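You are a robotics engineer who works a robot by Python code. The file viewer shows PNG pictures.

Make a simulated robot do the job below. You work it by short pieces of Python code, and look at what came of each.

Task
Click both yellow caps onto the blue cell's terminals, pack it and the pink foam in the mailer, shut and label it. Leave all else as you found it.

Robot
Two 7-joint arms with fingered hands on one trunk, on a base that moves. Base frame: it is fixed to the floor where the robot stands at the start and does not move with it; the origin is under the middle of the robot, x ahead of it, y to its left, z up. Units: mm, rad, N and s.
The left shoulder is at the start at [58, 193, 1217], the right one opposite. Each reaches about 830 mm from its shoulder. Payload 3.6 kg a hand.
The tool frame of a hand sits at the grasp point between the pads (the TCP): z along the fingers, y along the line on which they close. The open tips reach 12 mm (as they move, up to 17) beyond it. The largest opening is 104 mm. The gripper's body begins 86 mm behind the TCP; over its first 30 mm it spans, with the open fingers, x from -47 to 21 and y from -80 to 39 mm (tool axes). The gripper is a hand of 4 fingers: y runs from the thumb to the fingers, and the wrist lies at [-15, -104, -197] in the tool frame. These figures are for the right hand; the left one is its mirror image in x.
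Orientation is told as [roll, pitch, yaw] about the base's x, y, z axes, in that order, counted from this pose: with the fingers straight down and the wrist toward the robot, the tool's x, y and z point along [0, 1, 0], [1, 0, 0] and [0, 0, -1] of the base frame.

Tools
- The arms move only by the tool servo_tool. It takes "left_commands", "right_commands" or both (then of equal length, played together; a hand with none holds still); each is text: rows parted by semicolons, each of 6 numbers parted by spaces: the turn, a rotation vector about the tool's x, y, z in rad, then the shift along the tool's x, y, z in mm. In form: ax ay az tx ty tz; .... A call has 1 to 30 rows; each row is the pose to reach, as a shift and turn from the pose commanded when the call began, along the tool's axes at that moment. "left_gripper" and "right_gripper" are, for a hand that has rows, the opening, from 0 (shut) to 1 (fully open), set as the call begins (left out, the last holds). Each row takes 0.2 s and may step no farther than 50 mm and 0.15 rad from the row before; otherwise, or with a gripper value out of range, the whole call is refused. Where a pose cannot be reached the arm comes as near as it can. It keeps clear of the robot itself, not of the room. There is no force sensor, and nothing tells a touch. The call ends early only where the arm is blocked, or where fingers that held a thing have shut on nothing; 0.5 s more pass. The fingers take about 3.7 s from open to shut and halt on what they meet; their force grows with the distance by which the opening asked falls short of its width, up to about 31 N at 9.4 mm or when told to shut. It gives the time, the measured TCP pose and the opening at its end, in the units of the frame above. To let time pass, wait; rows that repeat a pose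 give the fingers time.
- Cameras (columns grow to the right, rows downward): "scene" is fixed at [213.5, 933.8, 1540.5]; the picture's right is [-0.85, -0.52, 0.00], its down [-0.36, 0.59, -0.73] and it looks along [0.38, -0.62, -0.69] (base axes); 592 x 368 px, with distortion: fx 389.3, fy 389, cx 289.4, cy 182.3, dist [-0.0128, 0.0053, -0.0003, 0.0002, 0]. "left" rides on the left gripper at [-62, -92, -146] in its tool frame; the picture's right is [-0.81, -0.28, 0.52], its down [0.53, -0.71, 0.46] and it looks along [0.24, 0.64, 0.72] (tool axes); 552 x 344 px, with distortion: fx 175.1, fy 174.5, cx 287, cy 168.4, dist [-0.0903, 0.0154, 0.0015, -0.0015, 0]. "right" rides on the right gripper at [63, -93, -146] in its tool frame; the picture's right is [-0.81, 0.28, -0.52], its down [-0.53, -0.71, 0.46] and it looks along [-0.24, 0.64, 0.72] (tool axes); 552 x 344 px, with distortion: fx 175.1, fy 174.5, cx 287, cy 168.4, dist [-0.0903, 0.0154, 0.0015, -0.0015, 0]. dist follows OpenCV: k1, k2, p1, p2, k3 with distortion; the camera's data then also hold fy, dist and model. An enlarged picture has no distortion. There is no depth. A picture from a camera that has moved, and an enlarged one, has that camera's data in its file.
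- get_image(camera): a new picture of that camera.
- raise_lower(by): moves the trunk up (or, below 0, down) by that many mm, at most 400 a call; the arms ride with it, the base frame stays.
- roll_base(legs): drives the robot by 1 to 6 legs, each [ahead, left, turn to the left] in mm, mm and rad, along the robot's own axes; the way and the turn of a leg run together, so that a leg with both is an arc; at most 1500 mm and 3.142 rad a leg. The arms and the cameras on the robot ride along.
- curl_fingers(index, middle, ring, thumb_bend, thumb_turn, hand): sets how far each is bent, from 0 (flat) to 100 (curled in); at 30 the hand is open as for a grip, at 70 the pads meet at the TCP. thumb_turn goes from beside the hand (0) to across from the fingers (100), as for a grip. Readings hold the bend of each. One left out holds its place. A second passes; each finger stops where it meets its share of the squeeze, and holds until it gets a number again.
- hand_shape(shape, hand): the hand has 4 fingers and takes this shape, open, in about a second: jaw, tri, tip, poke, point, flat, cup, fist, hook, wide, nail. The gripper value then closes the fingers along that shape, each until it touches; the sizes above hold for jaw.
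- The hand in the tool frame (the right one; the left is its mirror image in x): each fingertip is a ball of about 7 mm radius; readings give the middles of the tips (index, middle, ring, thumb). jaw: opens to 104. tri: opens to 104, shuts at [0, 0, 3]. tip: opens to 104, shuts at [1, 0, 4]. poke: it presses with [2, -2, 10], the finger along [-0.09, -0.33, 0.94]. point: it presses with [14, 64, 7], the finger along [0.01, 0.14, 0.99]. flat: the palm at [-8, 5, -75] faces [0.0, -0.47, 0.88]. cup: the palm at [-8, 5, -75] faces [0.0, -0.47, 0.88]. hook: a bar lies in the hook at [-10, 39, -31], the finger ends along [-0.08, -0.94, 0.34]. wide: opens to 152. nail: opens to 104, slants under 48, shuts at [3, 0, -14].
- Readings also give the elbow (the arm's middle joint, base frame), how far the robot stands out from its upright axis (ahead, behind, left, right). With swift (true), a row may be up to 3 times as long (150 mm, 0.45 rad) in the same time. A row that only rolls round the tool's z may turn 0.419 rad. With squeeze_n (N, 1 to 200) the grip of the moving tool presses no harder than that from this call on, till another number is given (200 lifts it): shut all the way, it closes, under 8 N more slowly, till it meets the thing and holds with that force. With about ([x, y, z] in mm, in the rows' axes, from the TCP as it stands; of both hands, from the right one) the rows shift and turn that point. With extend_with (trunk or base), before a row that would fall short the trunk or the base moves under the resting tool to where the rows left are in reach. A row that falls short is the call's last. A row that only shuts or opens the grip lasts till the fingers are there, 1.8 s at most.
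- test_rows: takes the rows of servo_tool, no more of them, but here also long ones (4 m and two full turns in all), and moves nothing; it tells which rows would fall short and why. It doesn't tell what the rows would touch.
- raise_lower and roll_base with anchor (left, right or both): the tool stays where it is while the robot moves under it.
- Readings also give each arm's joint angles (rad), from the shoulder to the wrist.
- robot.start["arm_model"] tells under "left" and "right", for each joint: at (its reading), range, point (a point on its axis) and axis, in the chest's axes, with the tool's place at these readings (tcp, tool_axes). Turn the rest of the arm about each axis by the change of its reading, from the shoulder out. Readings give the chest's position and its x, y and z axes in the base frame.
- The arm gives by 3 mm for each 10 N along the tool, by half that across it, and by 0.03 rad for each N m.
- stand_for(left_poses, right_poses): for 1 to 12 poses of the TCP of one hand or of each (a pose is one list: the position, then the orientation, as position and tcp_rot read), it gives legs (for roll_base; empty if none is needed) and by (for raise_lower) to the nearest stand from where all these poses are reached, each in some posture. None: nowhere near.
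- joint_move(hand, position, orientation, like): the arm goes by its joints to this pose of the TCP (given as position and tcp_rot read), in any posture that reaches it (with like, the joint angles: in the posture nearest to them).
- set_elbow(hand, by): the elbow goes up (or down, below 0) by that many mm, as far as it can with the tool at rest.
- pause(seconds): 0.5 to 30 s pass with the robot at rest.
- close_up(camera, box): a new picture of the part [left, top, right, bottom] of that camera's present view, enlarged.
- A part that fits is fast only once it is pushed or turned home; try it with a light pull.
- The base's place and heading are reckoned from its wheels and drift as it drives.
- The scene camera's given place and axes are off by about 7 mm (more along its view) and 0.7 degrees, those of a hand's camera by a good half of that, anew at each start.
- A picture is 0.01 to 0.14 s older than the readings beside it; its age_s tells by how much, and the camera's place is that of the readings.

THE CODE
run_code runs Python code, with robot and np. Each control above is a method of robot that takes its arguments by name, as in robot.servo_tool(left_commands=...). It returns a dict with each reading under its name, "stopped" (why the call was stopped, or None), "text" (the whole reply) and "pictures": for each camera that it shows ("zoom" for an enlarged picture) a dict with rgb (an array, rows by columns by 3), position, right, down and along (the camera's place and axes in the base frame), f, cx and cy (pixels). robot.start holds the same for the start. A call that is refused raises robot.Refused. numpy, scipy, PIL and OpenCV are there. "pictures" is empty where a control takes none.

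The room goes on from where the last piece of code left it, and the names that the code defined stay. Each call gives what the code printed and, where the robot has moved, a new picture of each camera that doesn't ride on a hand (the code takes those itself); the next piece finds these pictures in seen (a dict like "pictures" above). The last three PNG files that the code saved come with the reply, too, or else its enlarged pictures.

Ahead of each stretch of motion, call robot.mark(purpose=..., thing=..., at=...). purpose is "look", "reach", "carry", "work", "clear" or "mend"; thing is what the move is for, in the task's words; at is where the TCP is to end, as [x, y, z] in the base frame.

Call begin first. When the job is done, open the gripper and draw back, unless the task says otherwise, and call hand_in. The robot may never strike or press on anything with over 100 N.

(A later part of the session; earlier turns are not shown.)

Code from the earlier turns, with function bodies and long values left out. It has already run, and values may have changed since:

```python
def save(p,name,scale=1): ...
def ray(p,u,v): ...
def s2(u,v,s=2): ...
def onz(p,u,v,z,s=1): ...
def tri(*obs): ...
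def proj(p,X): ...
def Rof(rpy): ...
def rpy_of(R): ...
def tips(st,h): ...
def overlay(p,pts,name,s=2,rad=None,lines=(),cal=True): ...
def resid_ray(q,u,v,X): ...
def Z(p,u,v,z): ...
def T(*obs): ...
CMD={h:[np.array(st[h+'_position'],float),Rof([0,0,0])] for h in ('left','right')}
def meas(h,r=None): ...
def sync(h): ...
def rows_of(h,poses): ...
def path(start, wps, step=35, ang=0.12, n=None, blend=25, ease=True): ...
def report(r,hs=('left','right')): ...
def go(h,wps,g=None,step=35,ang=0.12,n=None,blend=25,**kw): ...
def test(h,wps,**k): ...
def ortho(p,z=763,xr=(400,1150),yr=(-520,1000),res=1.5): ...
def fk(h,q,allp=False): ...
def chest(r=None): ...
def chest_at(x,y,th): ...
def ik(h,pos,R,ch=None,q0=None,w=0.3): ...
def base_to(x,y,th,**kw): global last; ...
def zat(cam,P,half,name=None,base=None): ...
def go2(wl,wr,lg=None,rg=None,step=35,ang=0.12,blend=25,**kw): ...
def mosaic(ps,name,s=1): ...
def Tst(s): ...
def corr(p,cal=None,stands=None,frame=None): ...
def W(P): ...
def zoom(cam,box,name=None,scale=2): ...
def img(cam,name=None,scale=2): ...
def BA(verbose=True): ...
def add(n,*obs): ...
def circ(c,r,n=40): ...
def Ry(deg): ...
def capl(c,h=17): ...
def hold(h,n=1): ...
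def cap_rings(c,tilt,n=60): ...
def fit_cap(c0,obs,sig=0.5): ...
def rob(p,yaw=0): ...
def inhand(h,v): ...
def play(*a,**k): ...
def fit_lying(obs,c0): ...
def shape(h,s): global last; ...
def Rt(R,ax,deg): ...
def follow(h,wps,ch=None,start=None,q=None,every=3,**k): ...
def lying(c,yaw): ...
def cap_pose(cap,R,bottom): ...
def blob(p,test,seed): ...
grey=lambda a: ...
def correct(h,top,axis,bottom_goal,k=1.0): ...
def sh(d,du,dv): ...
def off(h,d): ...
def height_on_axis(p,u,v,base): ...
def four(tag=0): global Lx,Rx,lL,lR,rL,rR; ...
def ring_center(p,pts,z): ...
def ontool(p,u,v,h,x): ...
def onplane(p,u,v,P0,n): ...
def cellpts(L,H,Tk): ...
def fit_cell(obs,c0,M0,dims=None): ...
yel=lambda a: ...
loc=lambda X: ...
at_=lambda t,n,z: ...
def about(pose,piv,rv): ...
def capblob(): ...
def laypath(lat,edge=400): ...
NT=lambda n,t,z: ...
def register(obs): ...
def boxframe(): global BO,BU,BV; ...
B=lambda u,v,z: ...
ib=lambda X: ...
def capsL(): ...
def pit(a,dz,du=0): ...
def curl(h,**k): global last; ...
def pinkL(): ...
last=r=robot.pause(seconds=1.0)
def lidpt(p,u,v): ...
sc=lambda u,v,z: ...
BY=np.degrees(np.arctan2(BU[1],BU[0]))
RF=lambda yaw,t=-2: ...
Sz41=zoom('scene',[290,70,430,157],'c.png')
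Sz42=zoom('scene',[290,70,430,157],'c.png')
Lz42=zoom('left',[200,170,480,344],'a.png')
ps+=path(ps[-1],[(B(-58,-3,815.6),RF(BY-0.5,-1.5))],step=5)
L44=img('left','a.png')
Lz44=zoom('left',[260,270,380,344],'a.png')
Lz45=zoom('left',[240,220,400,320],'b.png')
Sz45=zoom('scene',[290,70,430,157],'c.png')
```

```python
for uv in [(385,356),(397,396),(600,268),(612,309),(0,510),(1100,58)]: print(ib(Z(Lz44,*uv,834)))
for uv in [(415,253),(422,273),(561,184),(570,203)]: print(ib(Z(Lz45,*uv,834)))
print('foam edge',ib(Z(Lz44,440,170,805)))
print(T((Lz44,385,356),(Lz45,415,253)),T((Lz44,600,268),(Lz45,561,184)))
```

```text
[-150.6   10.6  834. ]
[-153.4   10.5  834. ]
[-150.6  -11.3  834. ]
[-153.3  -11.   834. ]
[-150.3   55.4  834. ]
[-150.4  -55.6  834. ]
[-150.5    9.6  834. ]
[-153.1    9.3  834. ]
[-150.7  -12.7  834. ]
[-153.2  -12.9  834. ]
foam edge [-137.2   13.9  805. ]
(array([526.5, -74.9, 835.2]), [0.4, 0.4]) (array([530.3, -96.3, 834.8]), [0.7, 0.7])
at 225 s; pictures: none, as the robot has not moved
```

```python
print('joint',ib(onplane(Lz45,440,142,B(0,-3,0),BV)))
ps=path(CMD['left'],[(B(-95,7,826),RF(BY,-7.5)),(B(-95.3,7,818),RF(BY,-8))],step=4,blend=2)
ps+=path(ps[-1],[(B(-75.5,-1,818),RF(BY,-8))],step=4)
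play(left=ps)
print([ib(t) for t in tips(last,'left')])
L46=img('left','a.png'); Sz46=zoom('scene',[290,70,430,157],'c.png')
```

```text
joint [-143.7   -3.   844.9]
t 227.7 stopped: None
left [602.1 -71.1 820.5] [0.003, -0.139, 0.176] err [-0.3  0.8  2.5] rot err [0.003, 0.001, -0.001] gap 67.8 wide
[array([-35.8,  -6.8, 822.3]), array([-33. ,  10.4, 821.8]), array([-31.4,  27.8, 826. ]), array([-114.6,   -0.6,  812.1])]
at 228 s; pictures: scene, a.png, c.png
```

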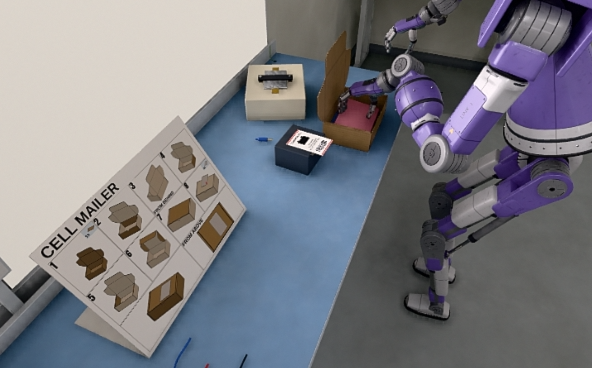

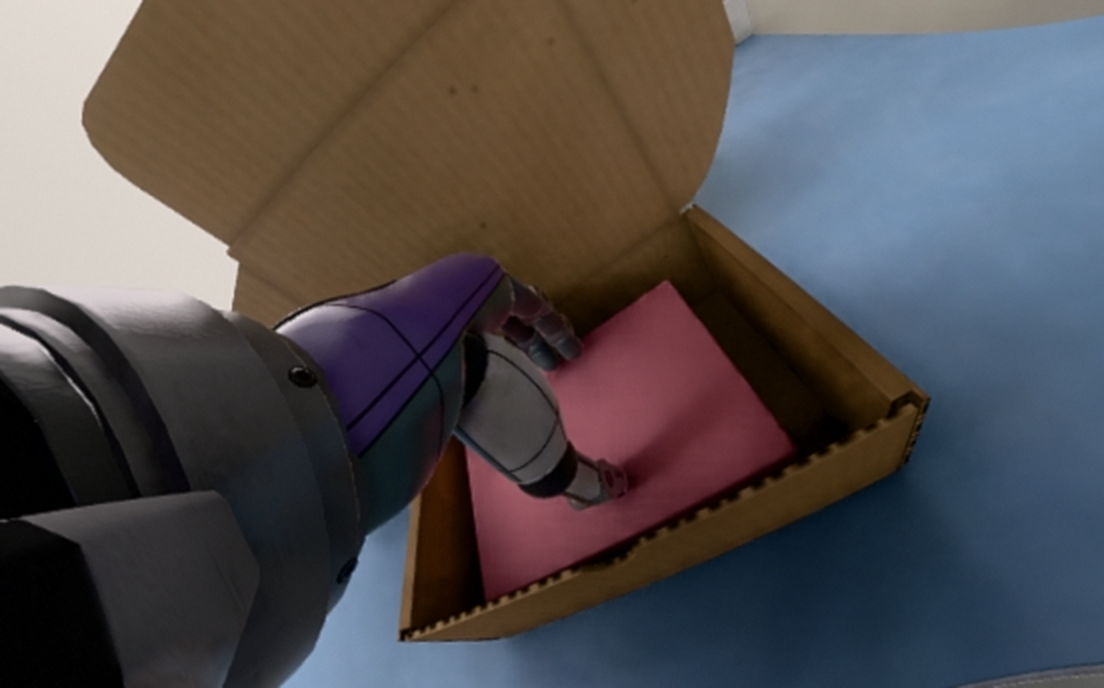

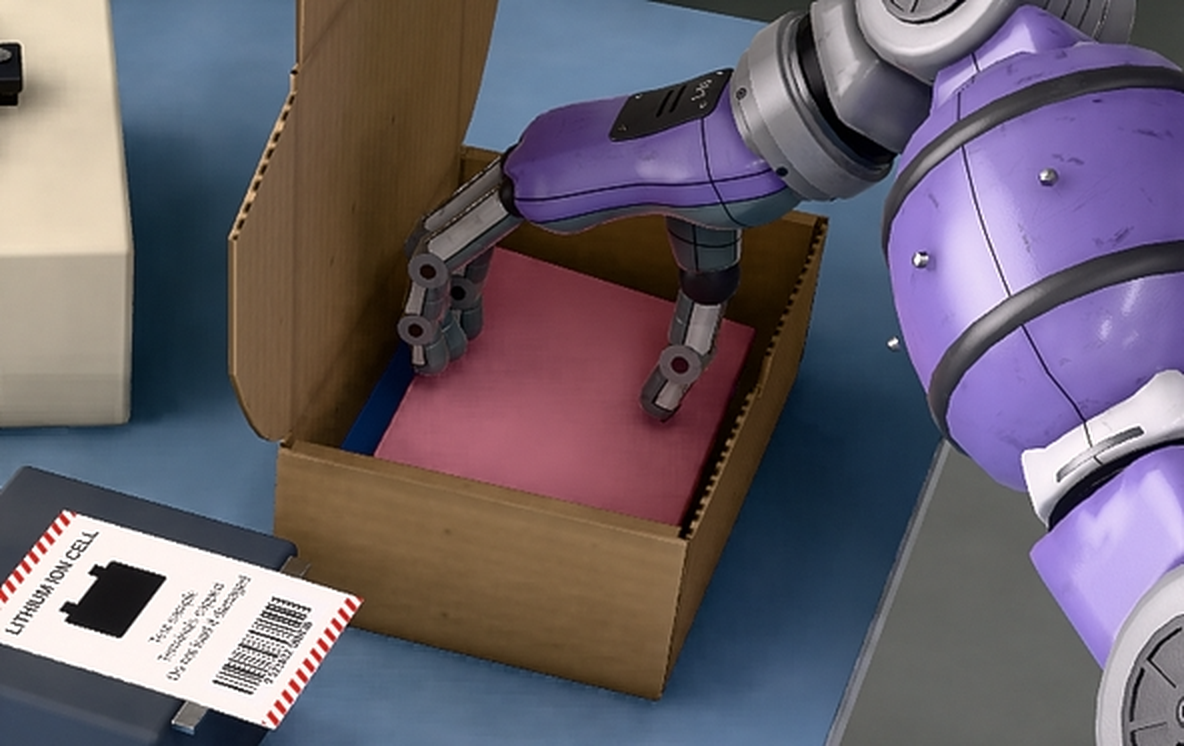

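```python
robot.mark(purpose='mend',thing='pink foam',at=B(-152,-8,807).tolist())
go('left',[(B(-82,-1,850),RF(BY,-5)),(B(-140,-1,853),RF(BY,0)),(B(-165,-1,845),RF(BY,0)),(B(-167,-1,826),RF(BY,0))],g=0.27,step=20,blend=10)
print([ib(t) for t in tips(last,'left')])
L47=img('left','a.png'); Sz47=zoom('scene',[310,85,410,147],'c.png'); Rz47=zoom('right',[0,0,120,75],'b.png')
```

```text
clock: 228.7
left_position: [583.1, -75.5, 850.1]
left_tcp_rot: [-0.001, -0.07, 0.175]
left_finger_gap: 36.3
left_shape: wide
left_bend: [55.0, 54.0, 54.0, 56.0, 100.0]
left_fingertips: [[-5.2, 26.6, 4.1], [11.0, 27.0, 4.3], [28.3, 28.2, 0.8], [0.1, -26.5, 3.3]]
left_joint angles: [0.63, 0.211, -0.876, 2.14, -0.258, -1.663, 0.859]
left_elbow: [287.0, 115.5, 919.4]
right_position: [614.6, -440.6, 871.4]
right_tcp_rot: [0.0, -0.108, 0.306]
right_finger_gap: 49.7
right_shape: wide
right_bend: [51.0, 51.0, 51.0, 50.0, 100.0]
right_fingertips: [[5.3, 32.5, 4.0], [-10.9, 32.0, 4.4], [-27.8, 32.5, -0.3], [0.4, -34.1, 3.0]]
right_joint angles: [0.459, 1.761, -0.827, 2.192, 0.056, -0.38, 1.545]
right_elbow: [338.8, -625.5, 1259.4]
left joints allow a turn about the tool's z of: [4.538, -0.873]
trunk travel left (down, up): [-447.0, 89.0]
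robot x, y, heading: [182.4, -144.5, 0.162]
stands out: [465.0, 260.0, 309.0, 571.0]
chest position: [223.8, -135.6, 1226.3]
chest axes: [[0.9049, 0.1475, -0.3993], [-0.1608, 0.987, 0.0], [0.3941, 0.0642, 0.9168]]
stopped in row 3 (left hand): the held thing left the tool; the commanded pose is now the measured one
t 228.7 stopped: stopped in row 3 (left hand): the held thing left the tool; the commanded pose is now the measured one
left [583.1 -75.5 850.1] [-0.001, -0.07, 0.175] err [70.8 12.6 24.1] rot err [0.011, -0.069, -0.003] gap 36.3 wide
[array([-68.3,  -6.4, 847.9]), array([-67.9,   9.8, 847.7]), array([-66.9,  27.1, 851.2]), array([-121.3,   -1. ,  845. ])]
at 229 s; pictures: scene, a.png, c.png, b.png
```

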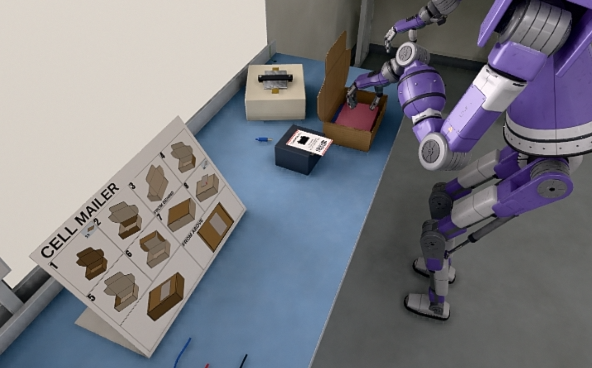

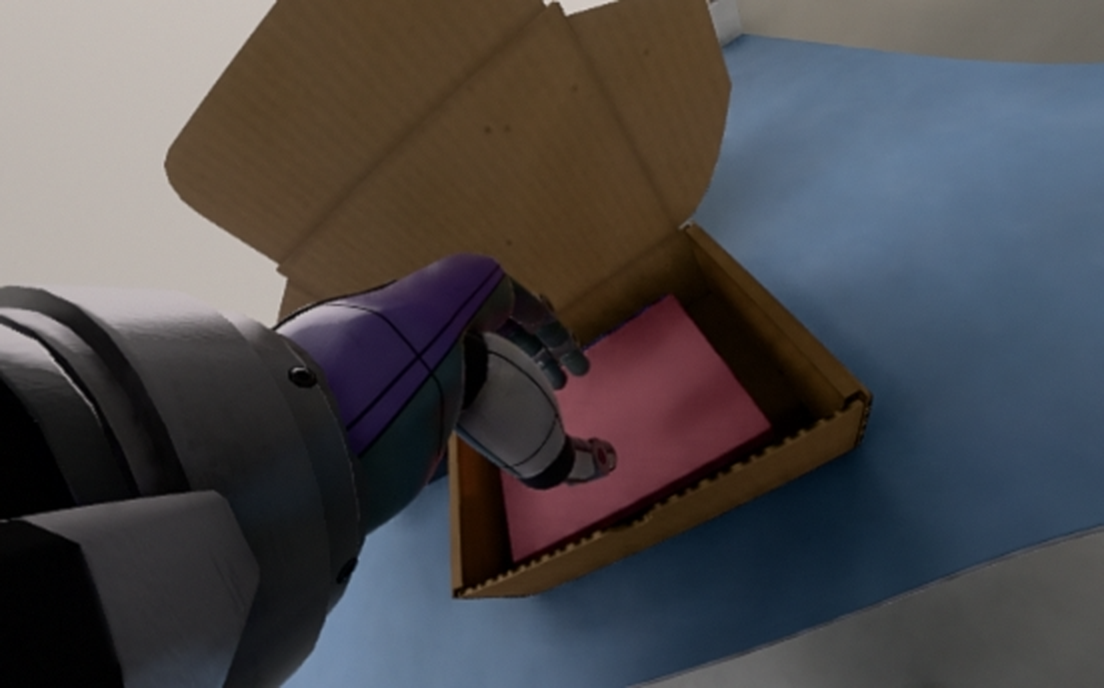

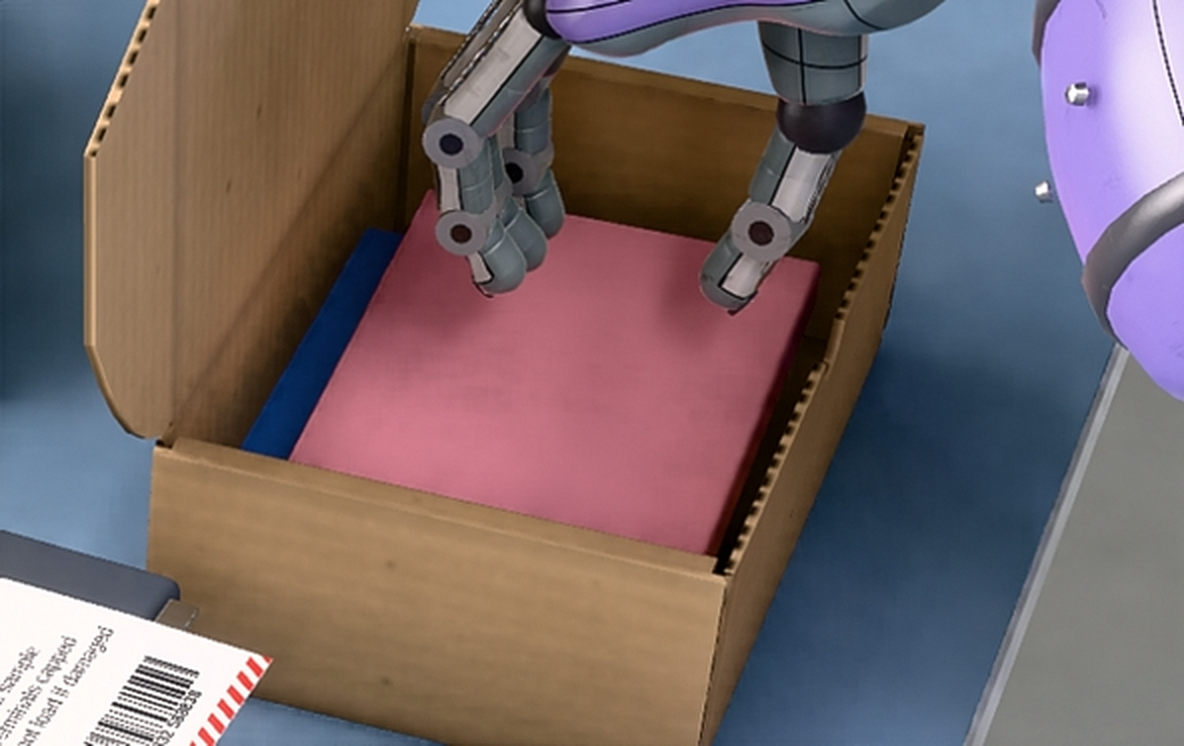

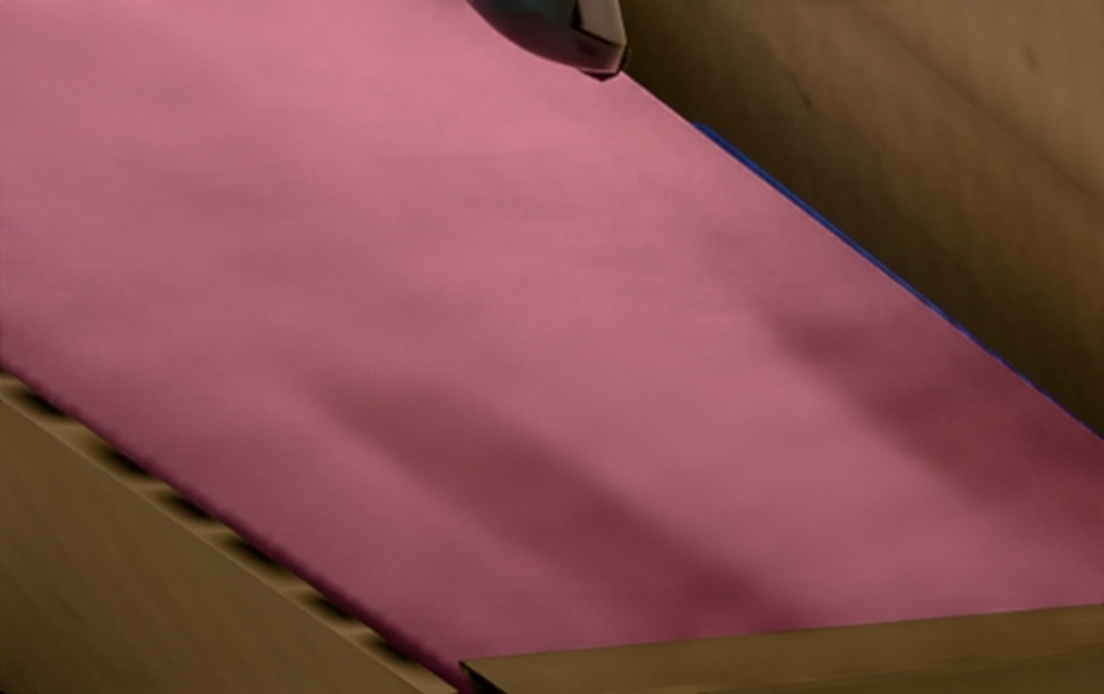

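```python
for uv in [(671,294),(772,426),(513,561)]: print('foam',ib(Z(L47,*uv,805)))
go('left',[(B(-140,-2,852),RF(BY,0)),(B(-166,-2,846),RF(BY,2)),(B(-168,-2,823),RF(BY,3))],step=20,blend=10)
print([ib(t) for t in tips(last,'left')])
Lz48=zoom('left',[230,140,390,240],'a.png'); Sz48=zoom('scene',[330,95,400,139],'c.png'); Rz48=zoom('right',[0,0,120,75],'b.png')
```

```text
foam [-19.5 -76.8 805. ]
foam [-133.4  -79.6  805. ]
foam [-137.1   91.7  805. ]
t 230.4 stopped: None
left [509.4 -89.6 821.8] [-0.001, 0.05, 0.176] err [-2.1 -0.4 -1.2] rot err [-0.001, -0.002, -0.002] gap 39.7 wide
[array([-143.8,   -7.2,  816.4]), array([-143.4,    9. ,  816.1]), array([-142. ,   26.3,  819.6]), array([-198.1,   -1.5,  820.2])]
at 230 s; pictures: scene, a.png, c.png, b.png
```

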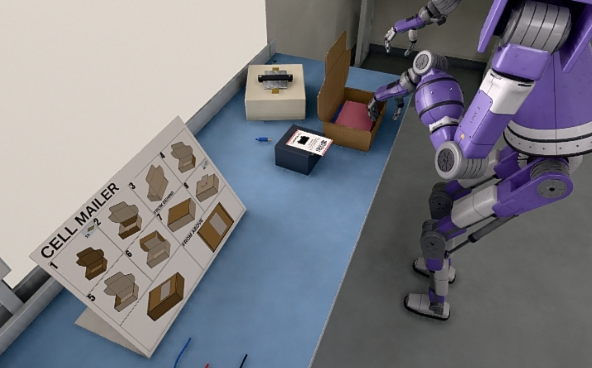

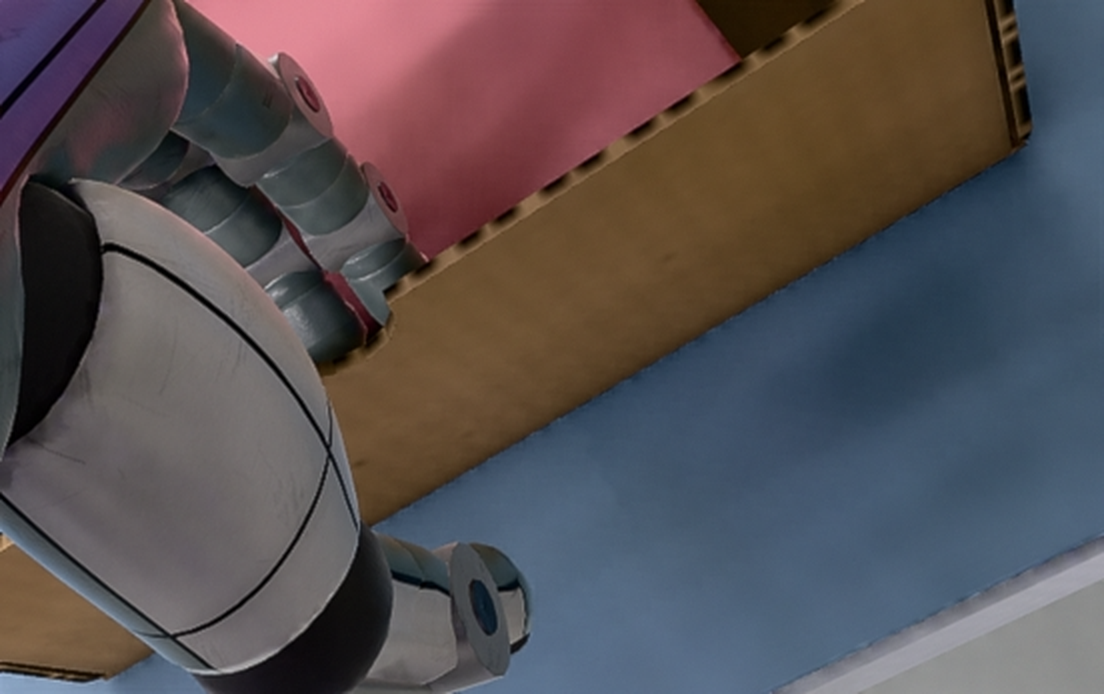

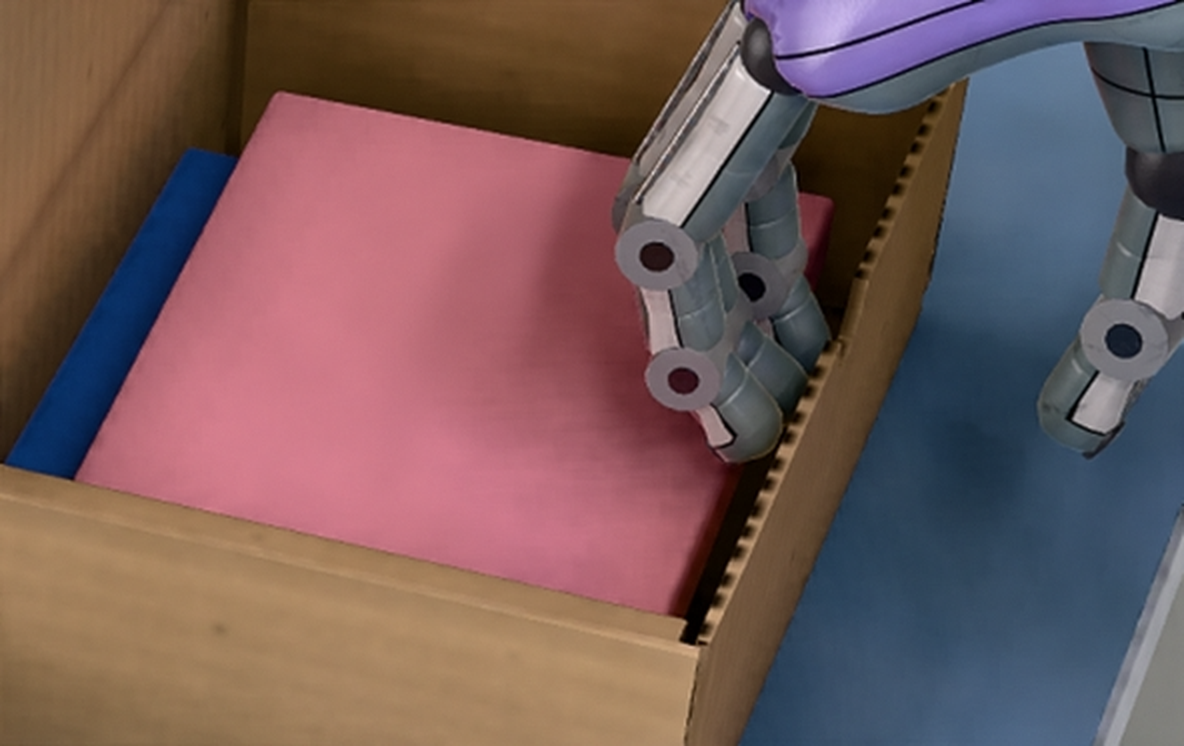

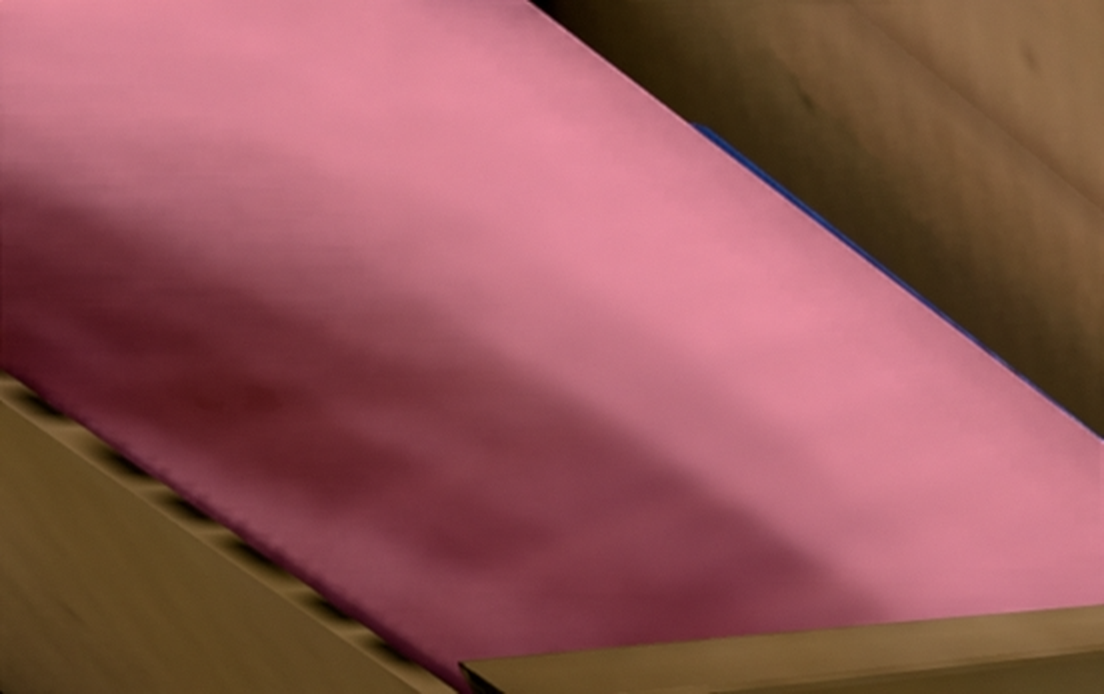

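```python
ps=path(CMD['left'],[(B(-166.5,-2,814),RF(BY,3)),(B(-152.5,-8,814),RF(BY,3))],step=4.5,blend=2)
play(left=ps)
print([ib(t) for t in tips(last,'left')])
L49=img('left','a.png'); Sz49=zoom('scene',[310,85,410,147],'c.png')
```

```text
t 232.1 stopped: None
left [527.  -93.5 812.3] [-0.001, 0.05, 0.175] err [-0.8 -1.1 -1.7] rot err [-0.001, -0.002, -0.003] gap 39.7 wide
[array([-127.2,  -14.2,  806.9]), array([-126.7,    2. ,  806.6]), array([-125.3,   19.3,  810.1]), array([-181.4,   -8.5,  810.7])]
at 232 s; pictures: scene, a.png, c.png
```

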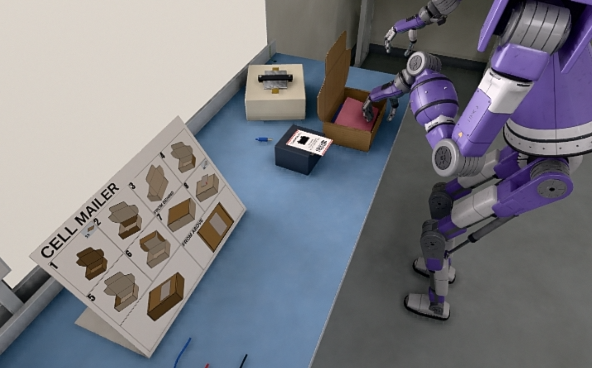

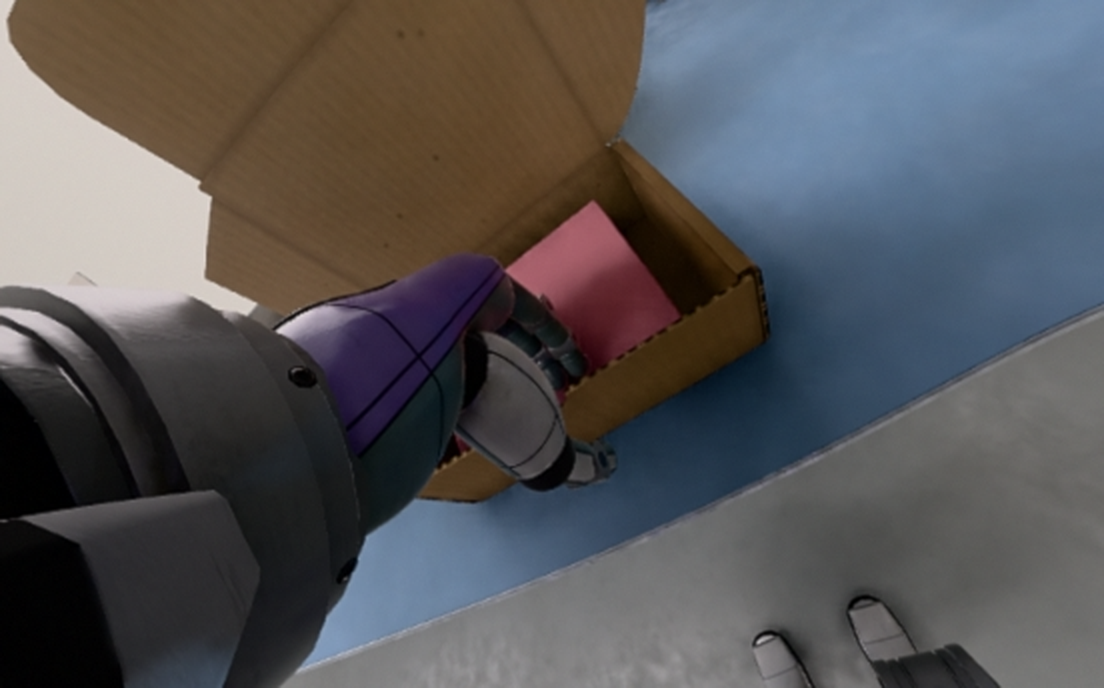

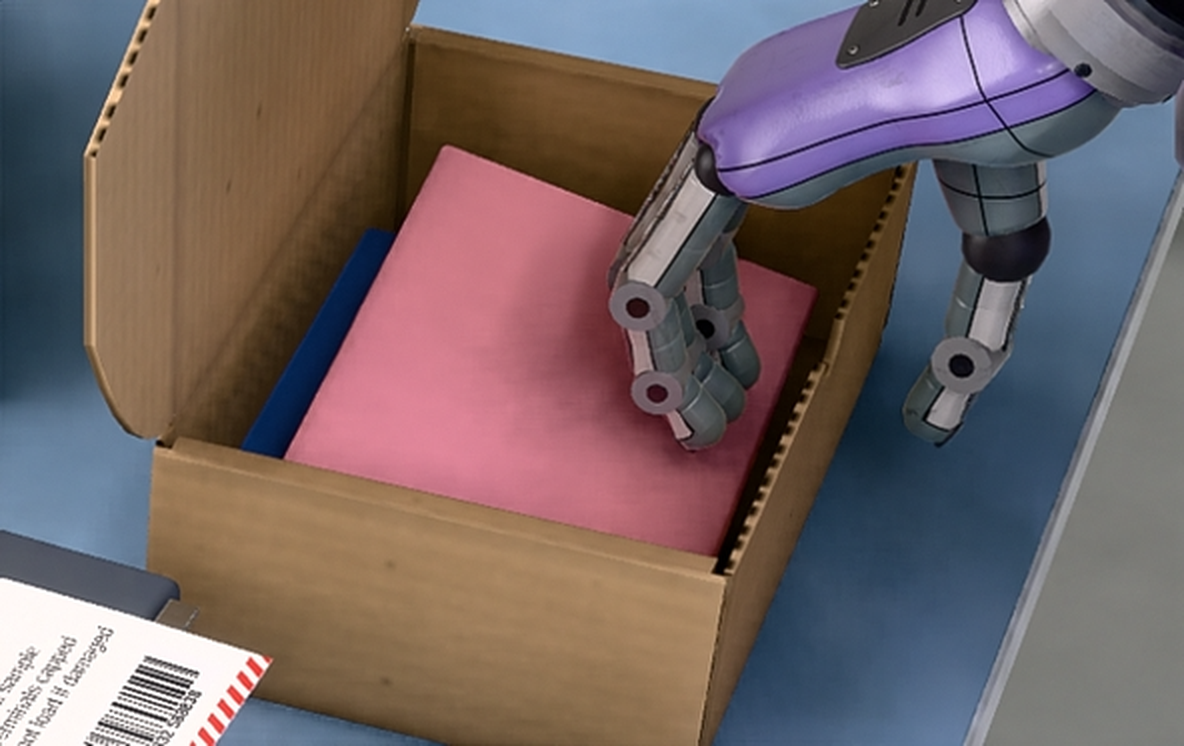

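```python
print('ring tip',[-142,26.3,819.6])
for nm,uv,v in [('DIP',(683,379),34),('PIP',(656,257),35),('nail',(727,463),28),('pad',(781,425),26)]: print(nm,ib(onplane(Sz48,*uv,B(0,v,0),BV)))
print('thumb gap118 tilt-5 tip',[-148.8,-3,831.7],'joint',ib(onplane(Lz42,415,335,B(0,-13,0),BV)),ib(onplane(Sz42,747,327,B(0,7,0),BV)))
print('thumb gap107 tilt-6 tip',[-149.3,-0.7,849.4],'joint',ib(onplane(Sz41,752,286,B(0,9.3,0),BV)))
print('thumb gap75 tilt-7 tip',[-136.7,6.9,820.5],'joint',ib(onplane(Sz45,726,365,B(0,17,0),BV)))
print('thumb gap40 tilt3 tip',[-198.1,-1.5,820.2],'joint',ib(onplane(Sz48,1123,340,B(0,8.5,0),BV)),ib(onplane(Sz48,1166,345,B(0,8.5,0),BV)))
```

```text
ring tip [-142, 26.3, 819.6]
DIP [-127.7   34.   833.3]
PIP [-119.6   35.   858.5]
nail [-137.3   28.   813.1]
pad [-145.7   26.   822.5]
thumb gap118 tilt-5 tip [-148.8, -3, 831.7] joint [-146.4  -13.   857.5] [-143.4    7.   854.9]
thumb gap107 tilt-6 tip [-149.3, -0.7, 849.4] joint [-143.     9.3  873.7]
thumb gap75 tilt-7 tip [-136.7, 6.9, 820.5] joint [-139.6   17.   843.6]
thumb gap40 tilt3 tip [-198.1, -1.5, 820.2] joint [-201.6    8.5  844. ] [-209.3    8.5  844.8]
at 232 s; pictures: none, as the robot has not moved
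```

```python
robot.mark(purpose='mend',thing='pink foam',at=B(-70,0,814).tolist())
go('left',[(B(-153,-8,824),RF(BY,3)),(B(-148,-6,856),RF(BY,0)),(B(-79,7,858),RF(BY,-9)),(B(-77,7,827),RF(BY,-10))],g=0.685,step=16,blend=8)
print([ib(t) for t in tips(last,'left')])
L50=img('left','a.png'); Sz50=zoom('scene',[310,85,410,147],'c.png')
```

```text
t 235.2 stopped: None
left [599.6 -62.6 827.6] [-0.002, -0.171, 0.173] err [0.1 1.7 0.6] rot err [-0.003, 0.003, -0.005] gap 96.9 wide
[array([-22.2,   2.5, 833.3]), array([-17.5,  19.3, 833.7]), array([-17.8,  36.2, 837.5]), array([-135.4,    9. ,  817. ])]
at 236 s; pictures: scene, a.png, c.png
```

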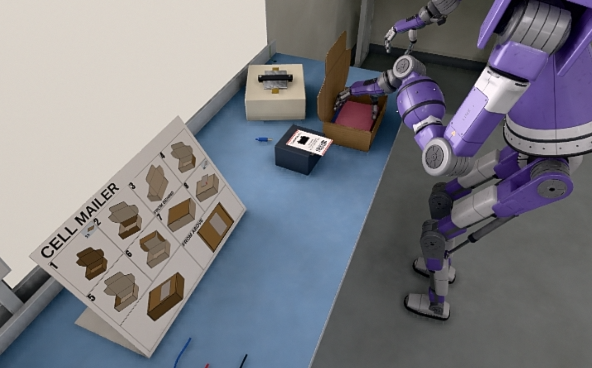

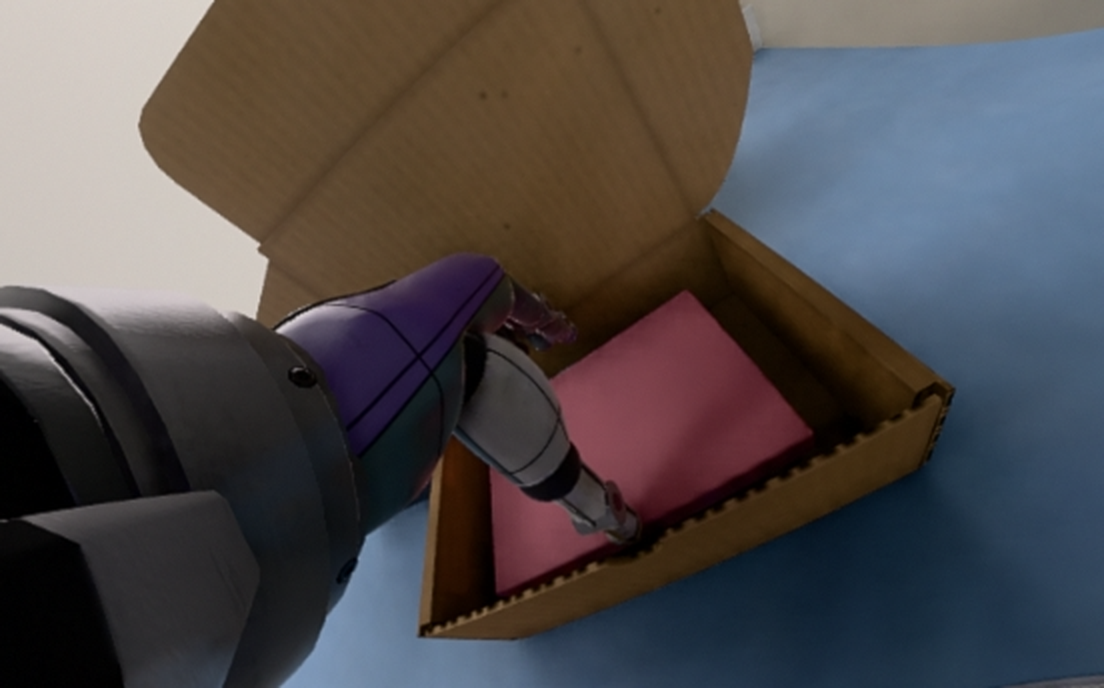

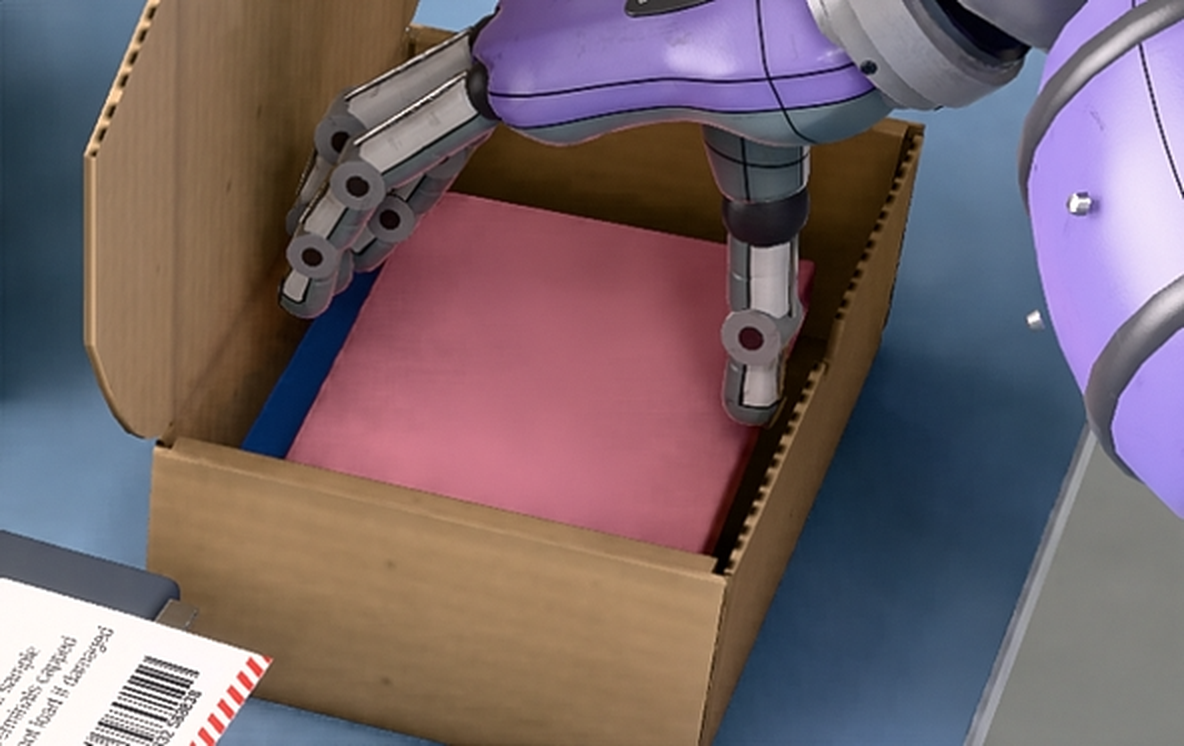

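```python
print('joint',ib(onplane(Sz50,750,337,B(0,19,0),BV)))
for uv in [(685,290),(816,434),(497,596)]: print('foam',ib(Z(L50,*uv,805)))
go('left',[(B(-82.5,4,823),RF(BY,-9)),(B(-82.7,4,810),RF(BY,-9))],step=4.5,blend=2)
print([ib(t) for t in tips(last,'left')])
Sz51=zoom('scene',[310,85,410,147],'c.png')
```

```text
joint [-132.4   19.   841.4]
foam [-17.5 -74.6 805. ]
foam [-133.1  -79.7  805. ]
foam [-137.4   91.9  805. ]
t 239.7 stopped: None
left [593.9 -68.9 814.6] [-0.004, -0.156, 0.18] err [-0.5 -0.6  4.6] rot err [-0.004, 0.0, 0.002] gap 105.7 wide
[array([-23.4,  -2.7, 821.6]), array([-23.4,  15. , 820.9]), array([-24.6,  31.4, 823.5]), array([-143.2,    3.7,  803.9])]
at 240 s; pictures: scene, c.png
```

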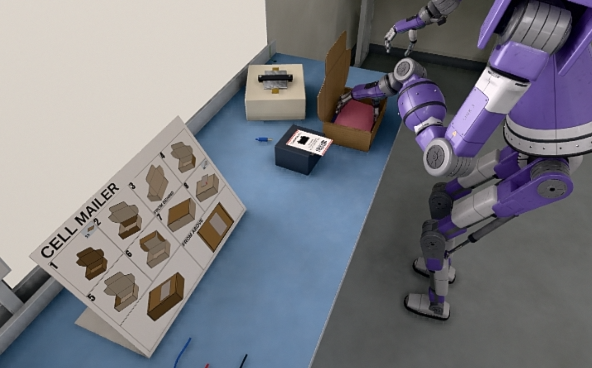

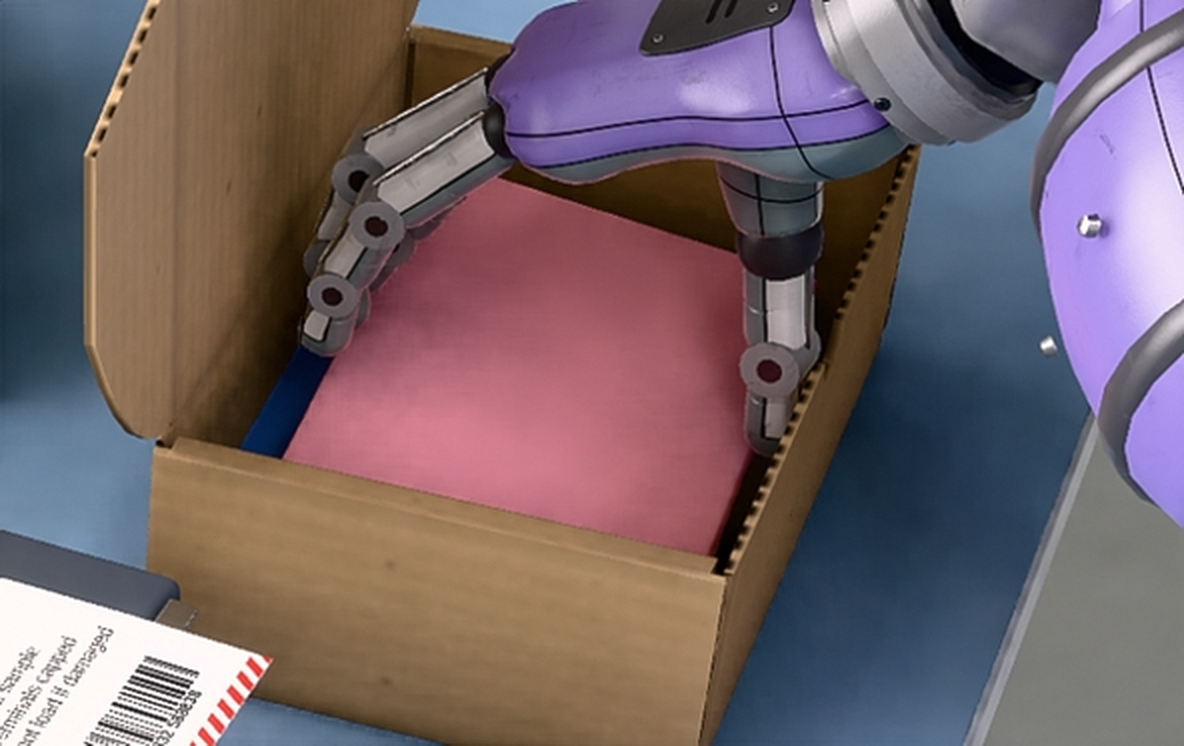

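```python
thT=np.array([0,-61,1.])
def byth(u,v,z,t): R=RF(BY,t); return (B(u,v,z)-R@thT,R)
play(left=path(CMD['left'],[byth(-142.5,4,803.5,-13)],step=5),quiet=True)
play(left=path(CMD['left'],[byth(-129,-3,802,-15)],step=3.5),lg=0.62)
print([ib(t) for t in tips(last,'left')])
L52=img('left','a.png'); Sz52=zoom('scene',[310,85,410,147],'c.png')
```

```text
t 242.3 stopped: None
left [606.6 -73.4 821.3] [-0.002, -0.25, 0.178] err [-1.2 -0.4  2.5] rot err [-0.004, 0.011, -0.0] gap 93.8 wide
[array([-22.5,  -8.4, 828.9]), array([-17.9,   7.8, 831. ]), array([-18.4,  24.3, 835.5]), array([-123.5,   -0.2,  804.9])]
at 242 s; pictures: scene, a.png, c.png
```

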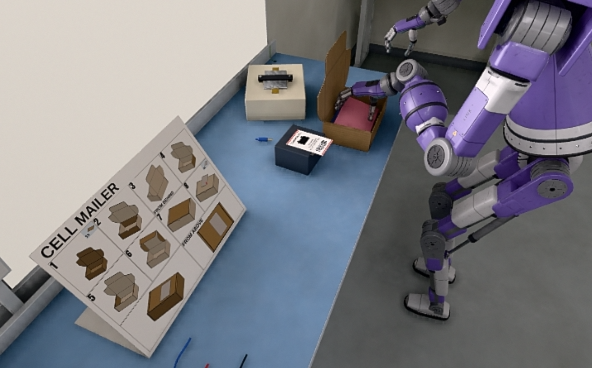

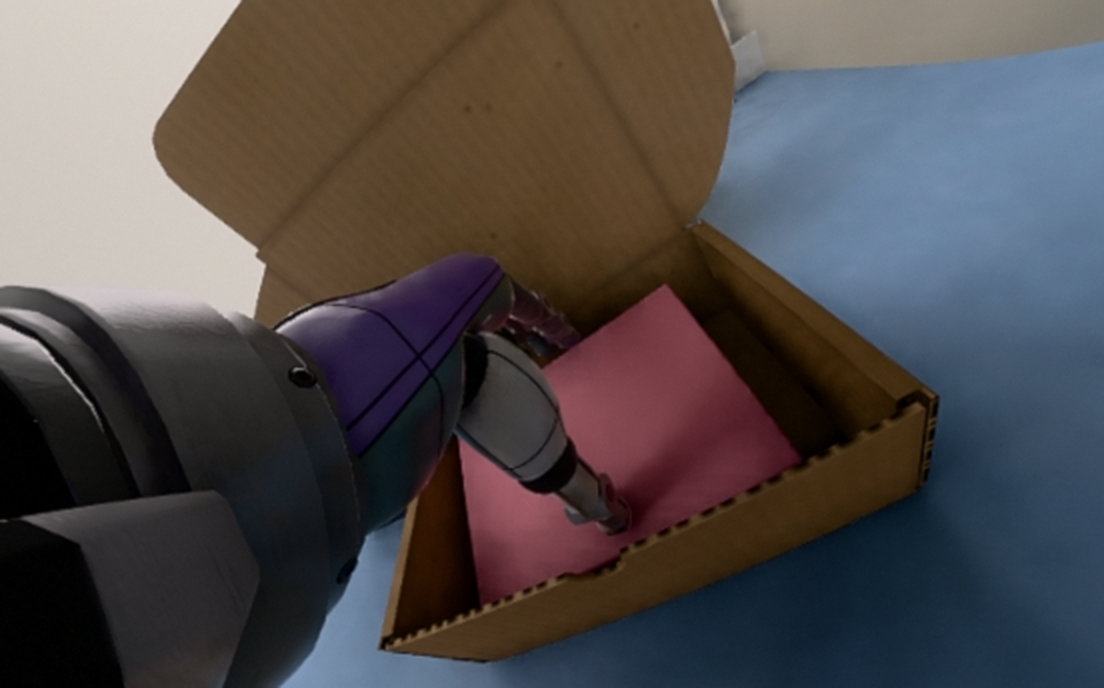

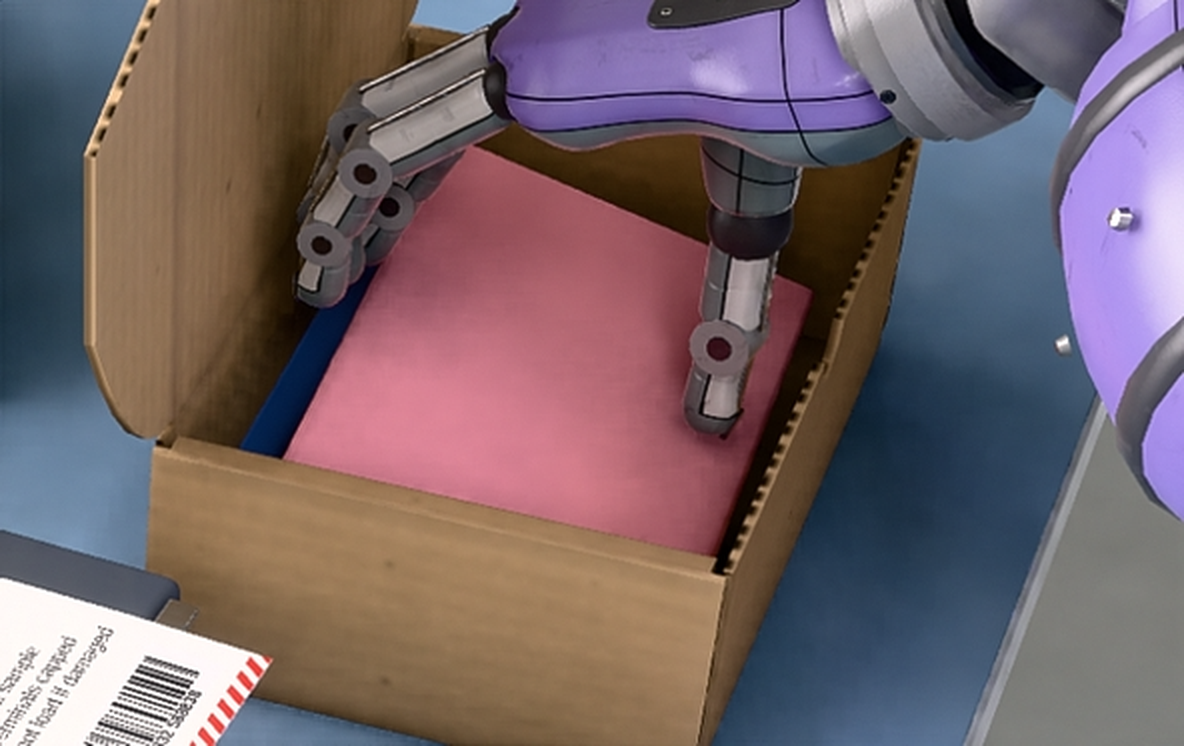

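```python
robot.mark(purpose='mend',thing='pink foam',at=B(-124,-5,795).tolist())
go('left',[(B(-72,-3,838),RF(BY,-13)),(B(-86,0,864),RF(BY,-12))],g=0.66,step=16,blend=6)
if not last['stopped']:
    go('left',[(B(-138,3,862),RF(BY,-13)),(B(-141,3,803),RF(BY,-13))],g=0.86,step=16,blend=12)
print([ib(t) for t in tips(last,'left')])
L53=img('left','a.png'); Sz53=zoom('scene',[310,85,410,147],'c.png'); Rz53=zoom('right',[0,0,120,75],'b.png')
```

```text
t 244.4 stopped: None
left [591.3 -73.4 862.9] [-0.006, -0.209, 0.176] err [-0.6 -0.6 -1.1] rot err [-0.006, -0.001, -0.003] gap 97.9 wide
t 247.0 stopped: None
left [536.7 -80.4 802.4] [0.001, -0.227, 0.174] err [-0.5 -0.9 -0.6] rot err [0.001, 0.0, -0.003] gap 129.8 wide
[array([-72.9,  -4.4, 823.8]), array([-72.7,  13.4, 822.1]), array([-73.1,  30.2, 826.4]), array([-213.7,    2.4,  791.1])]
at 247 s; pictures: scene, a.png, c.png, b.png
```

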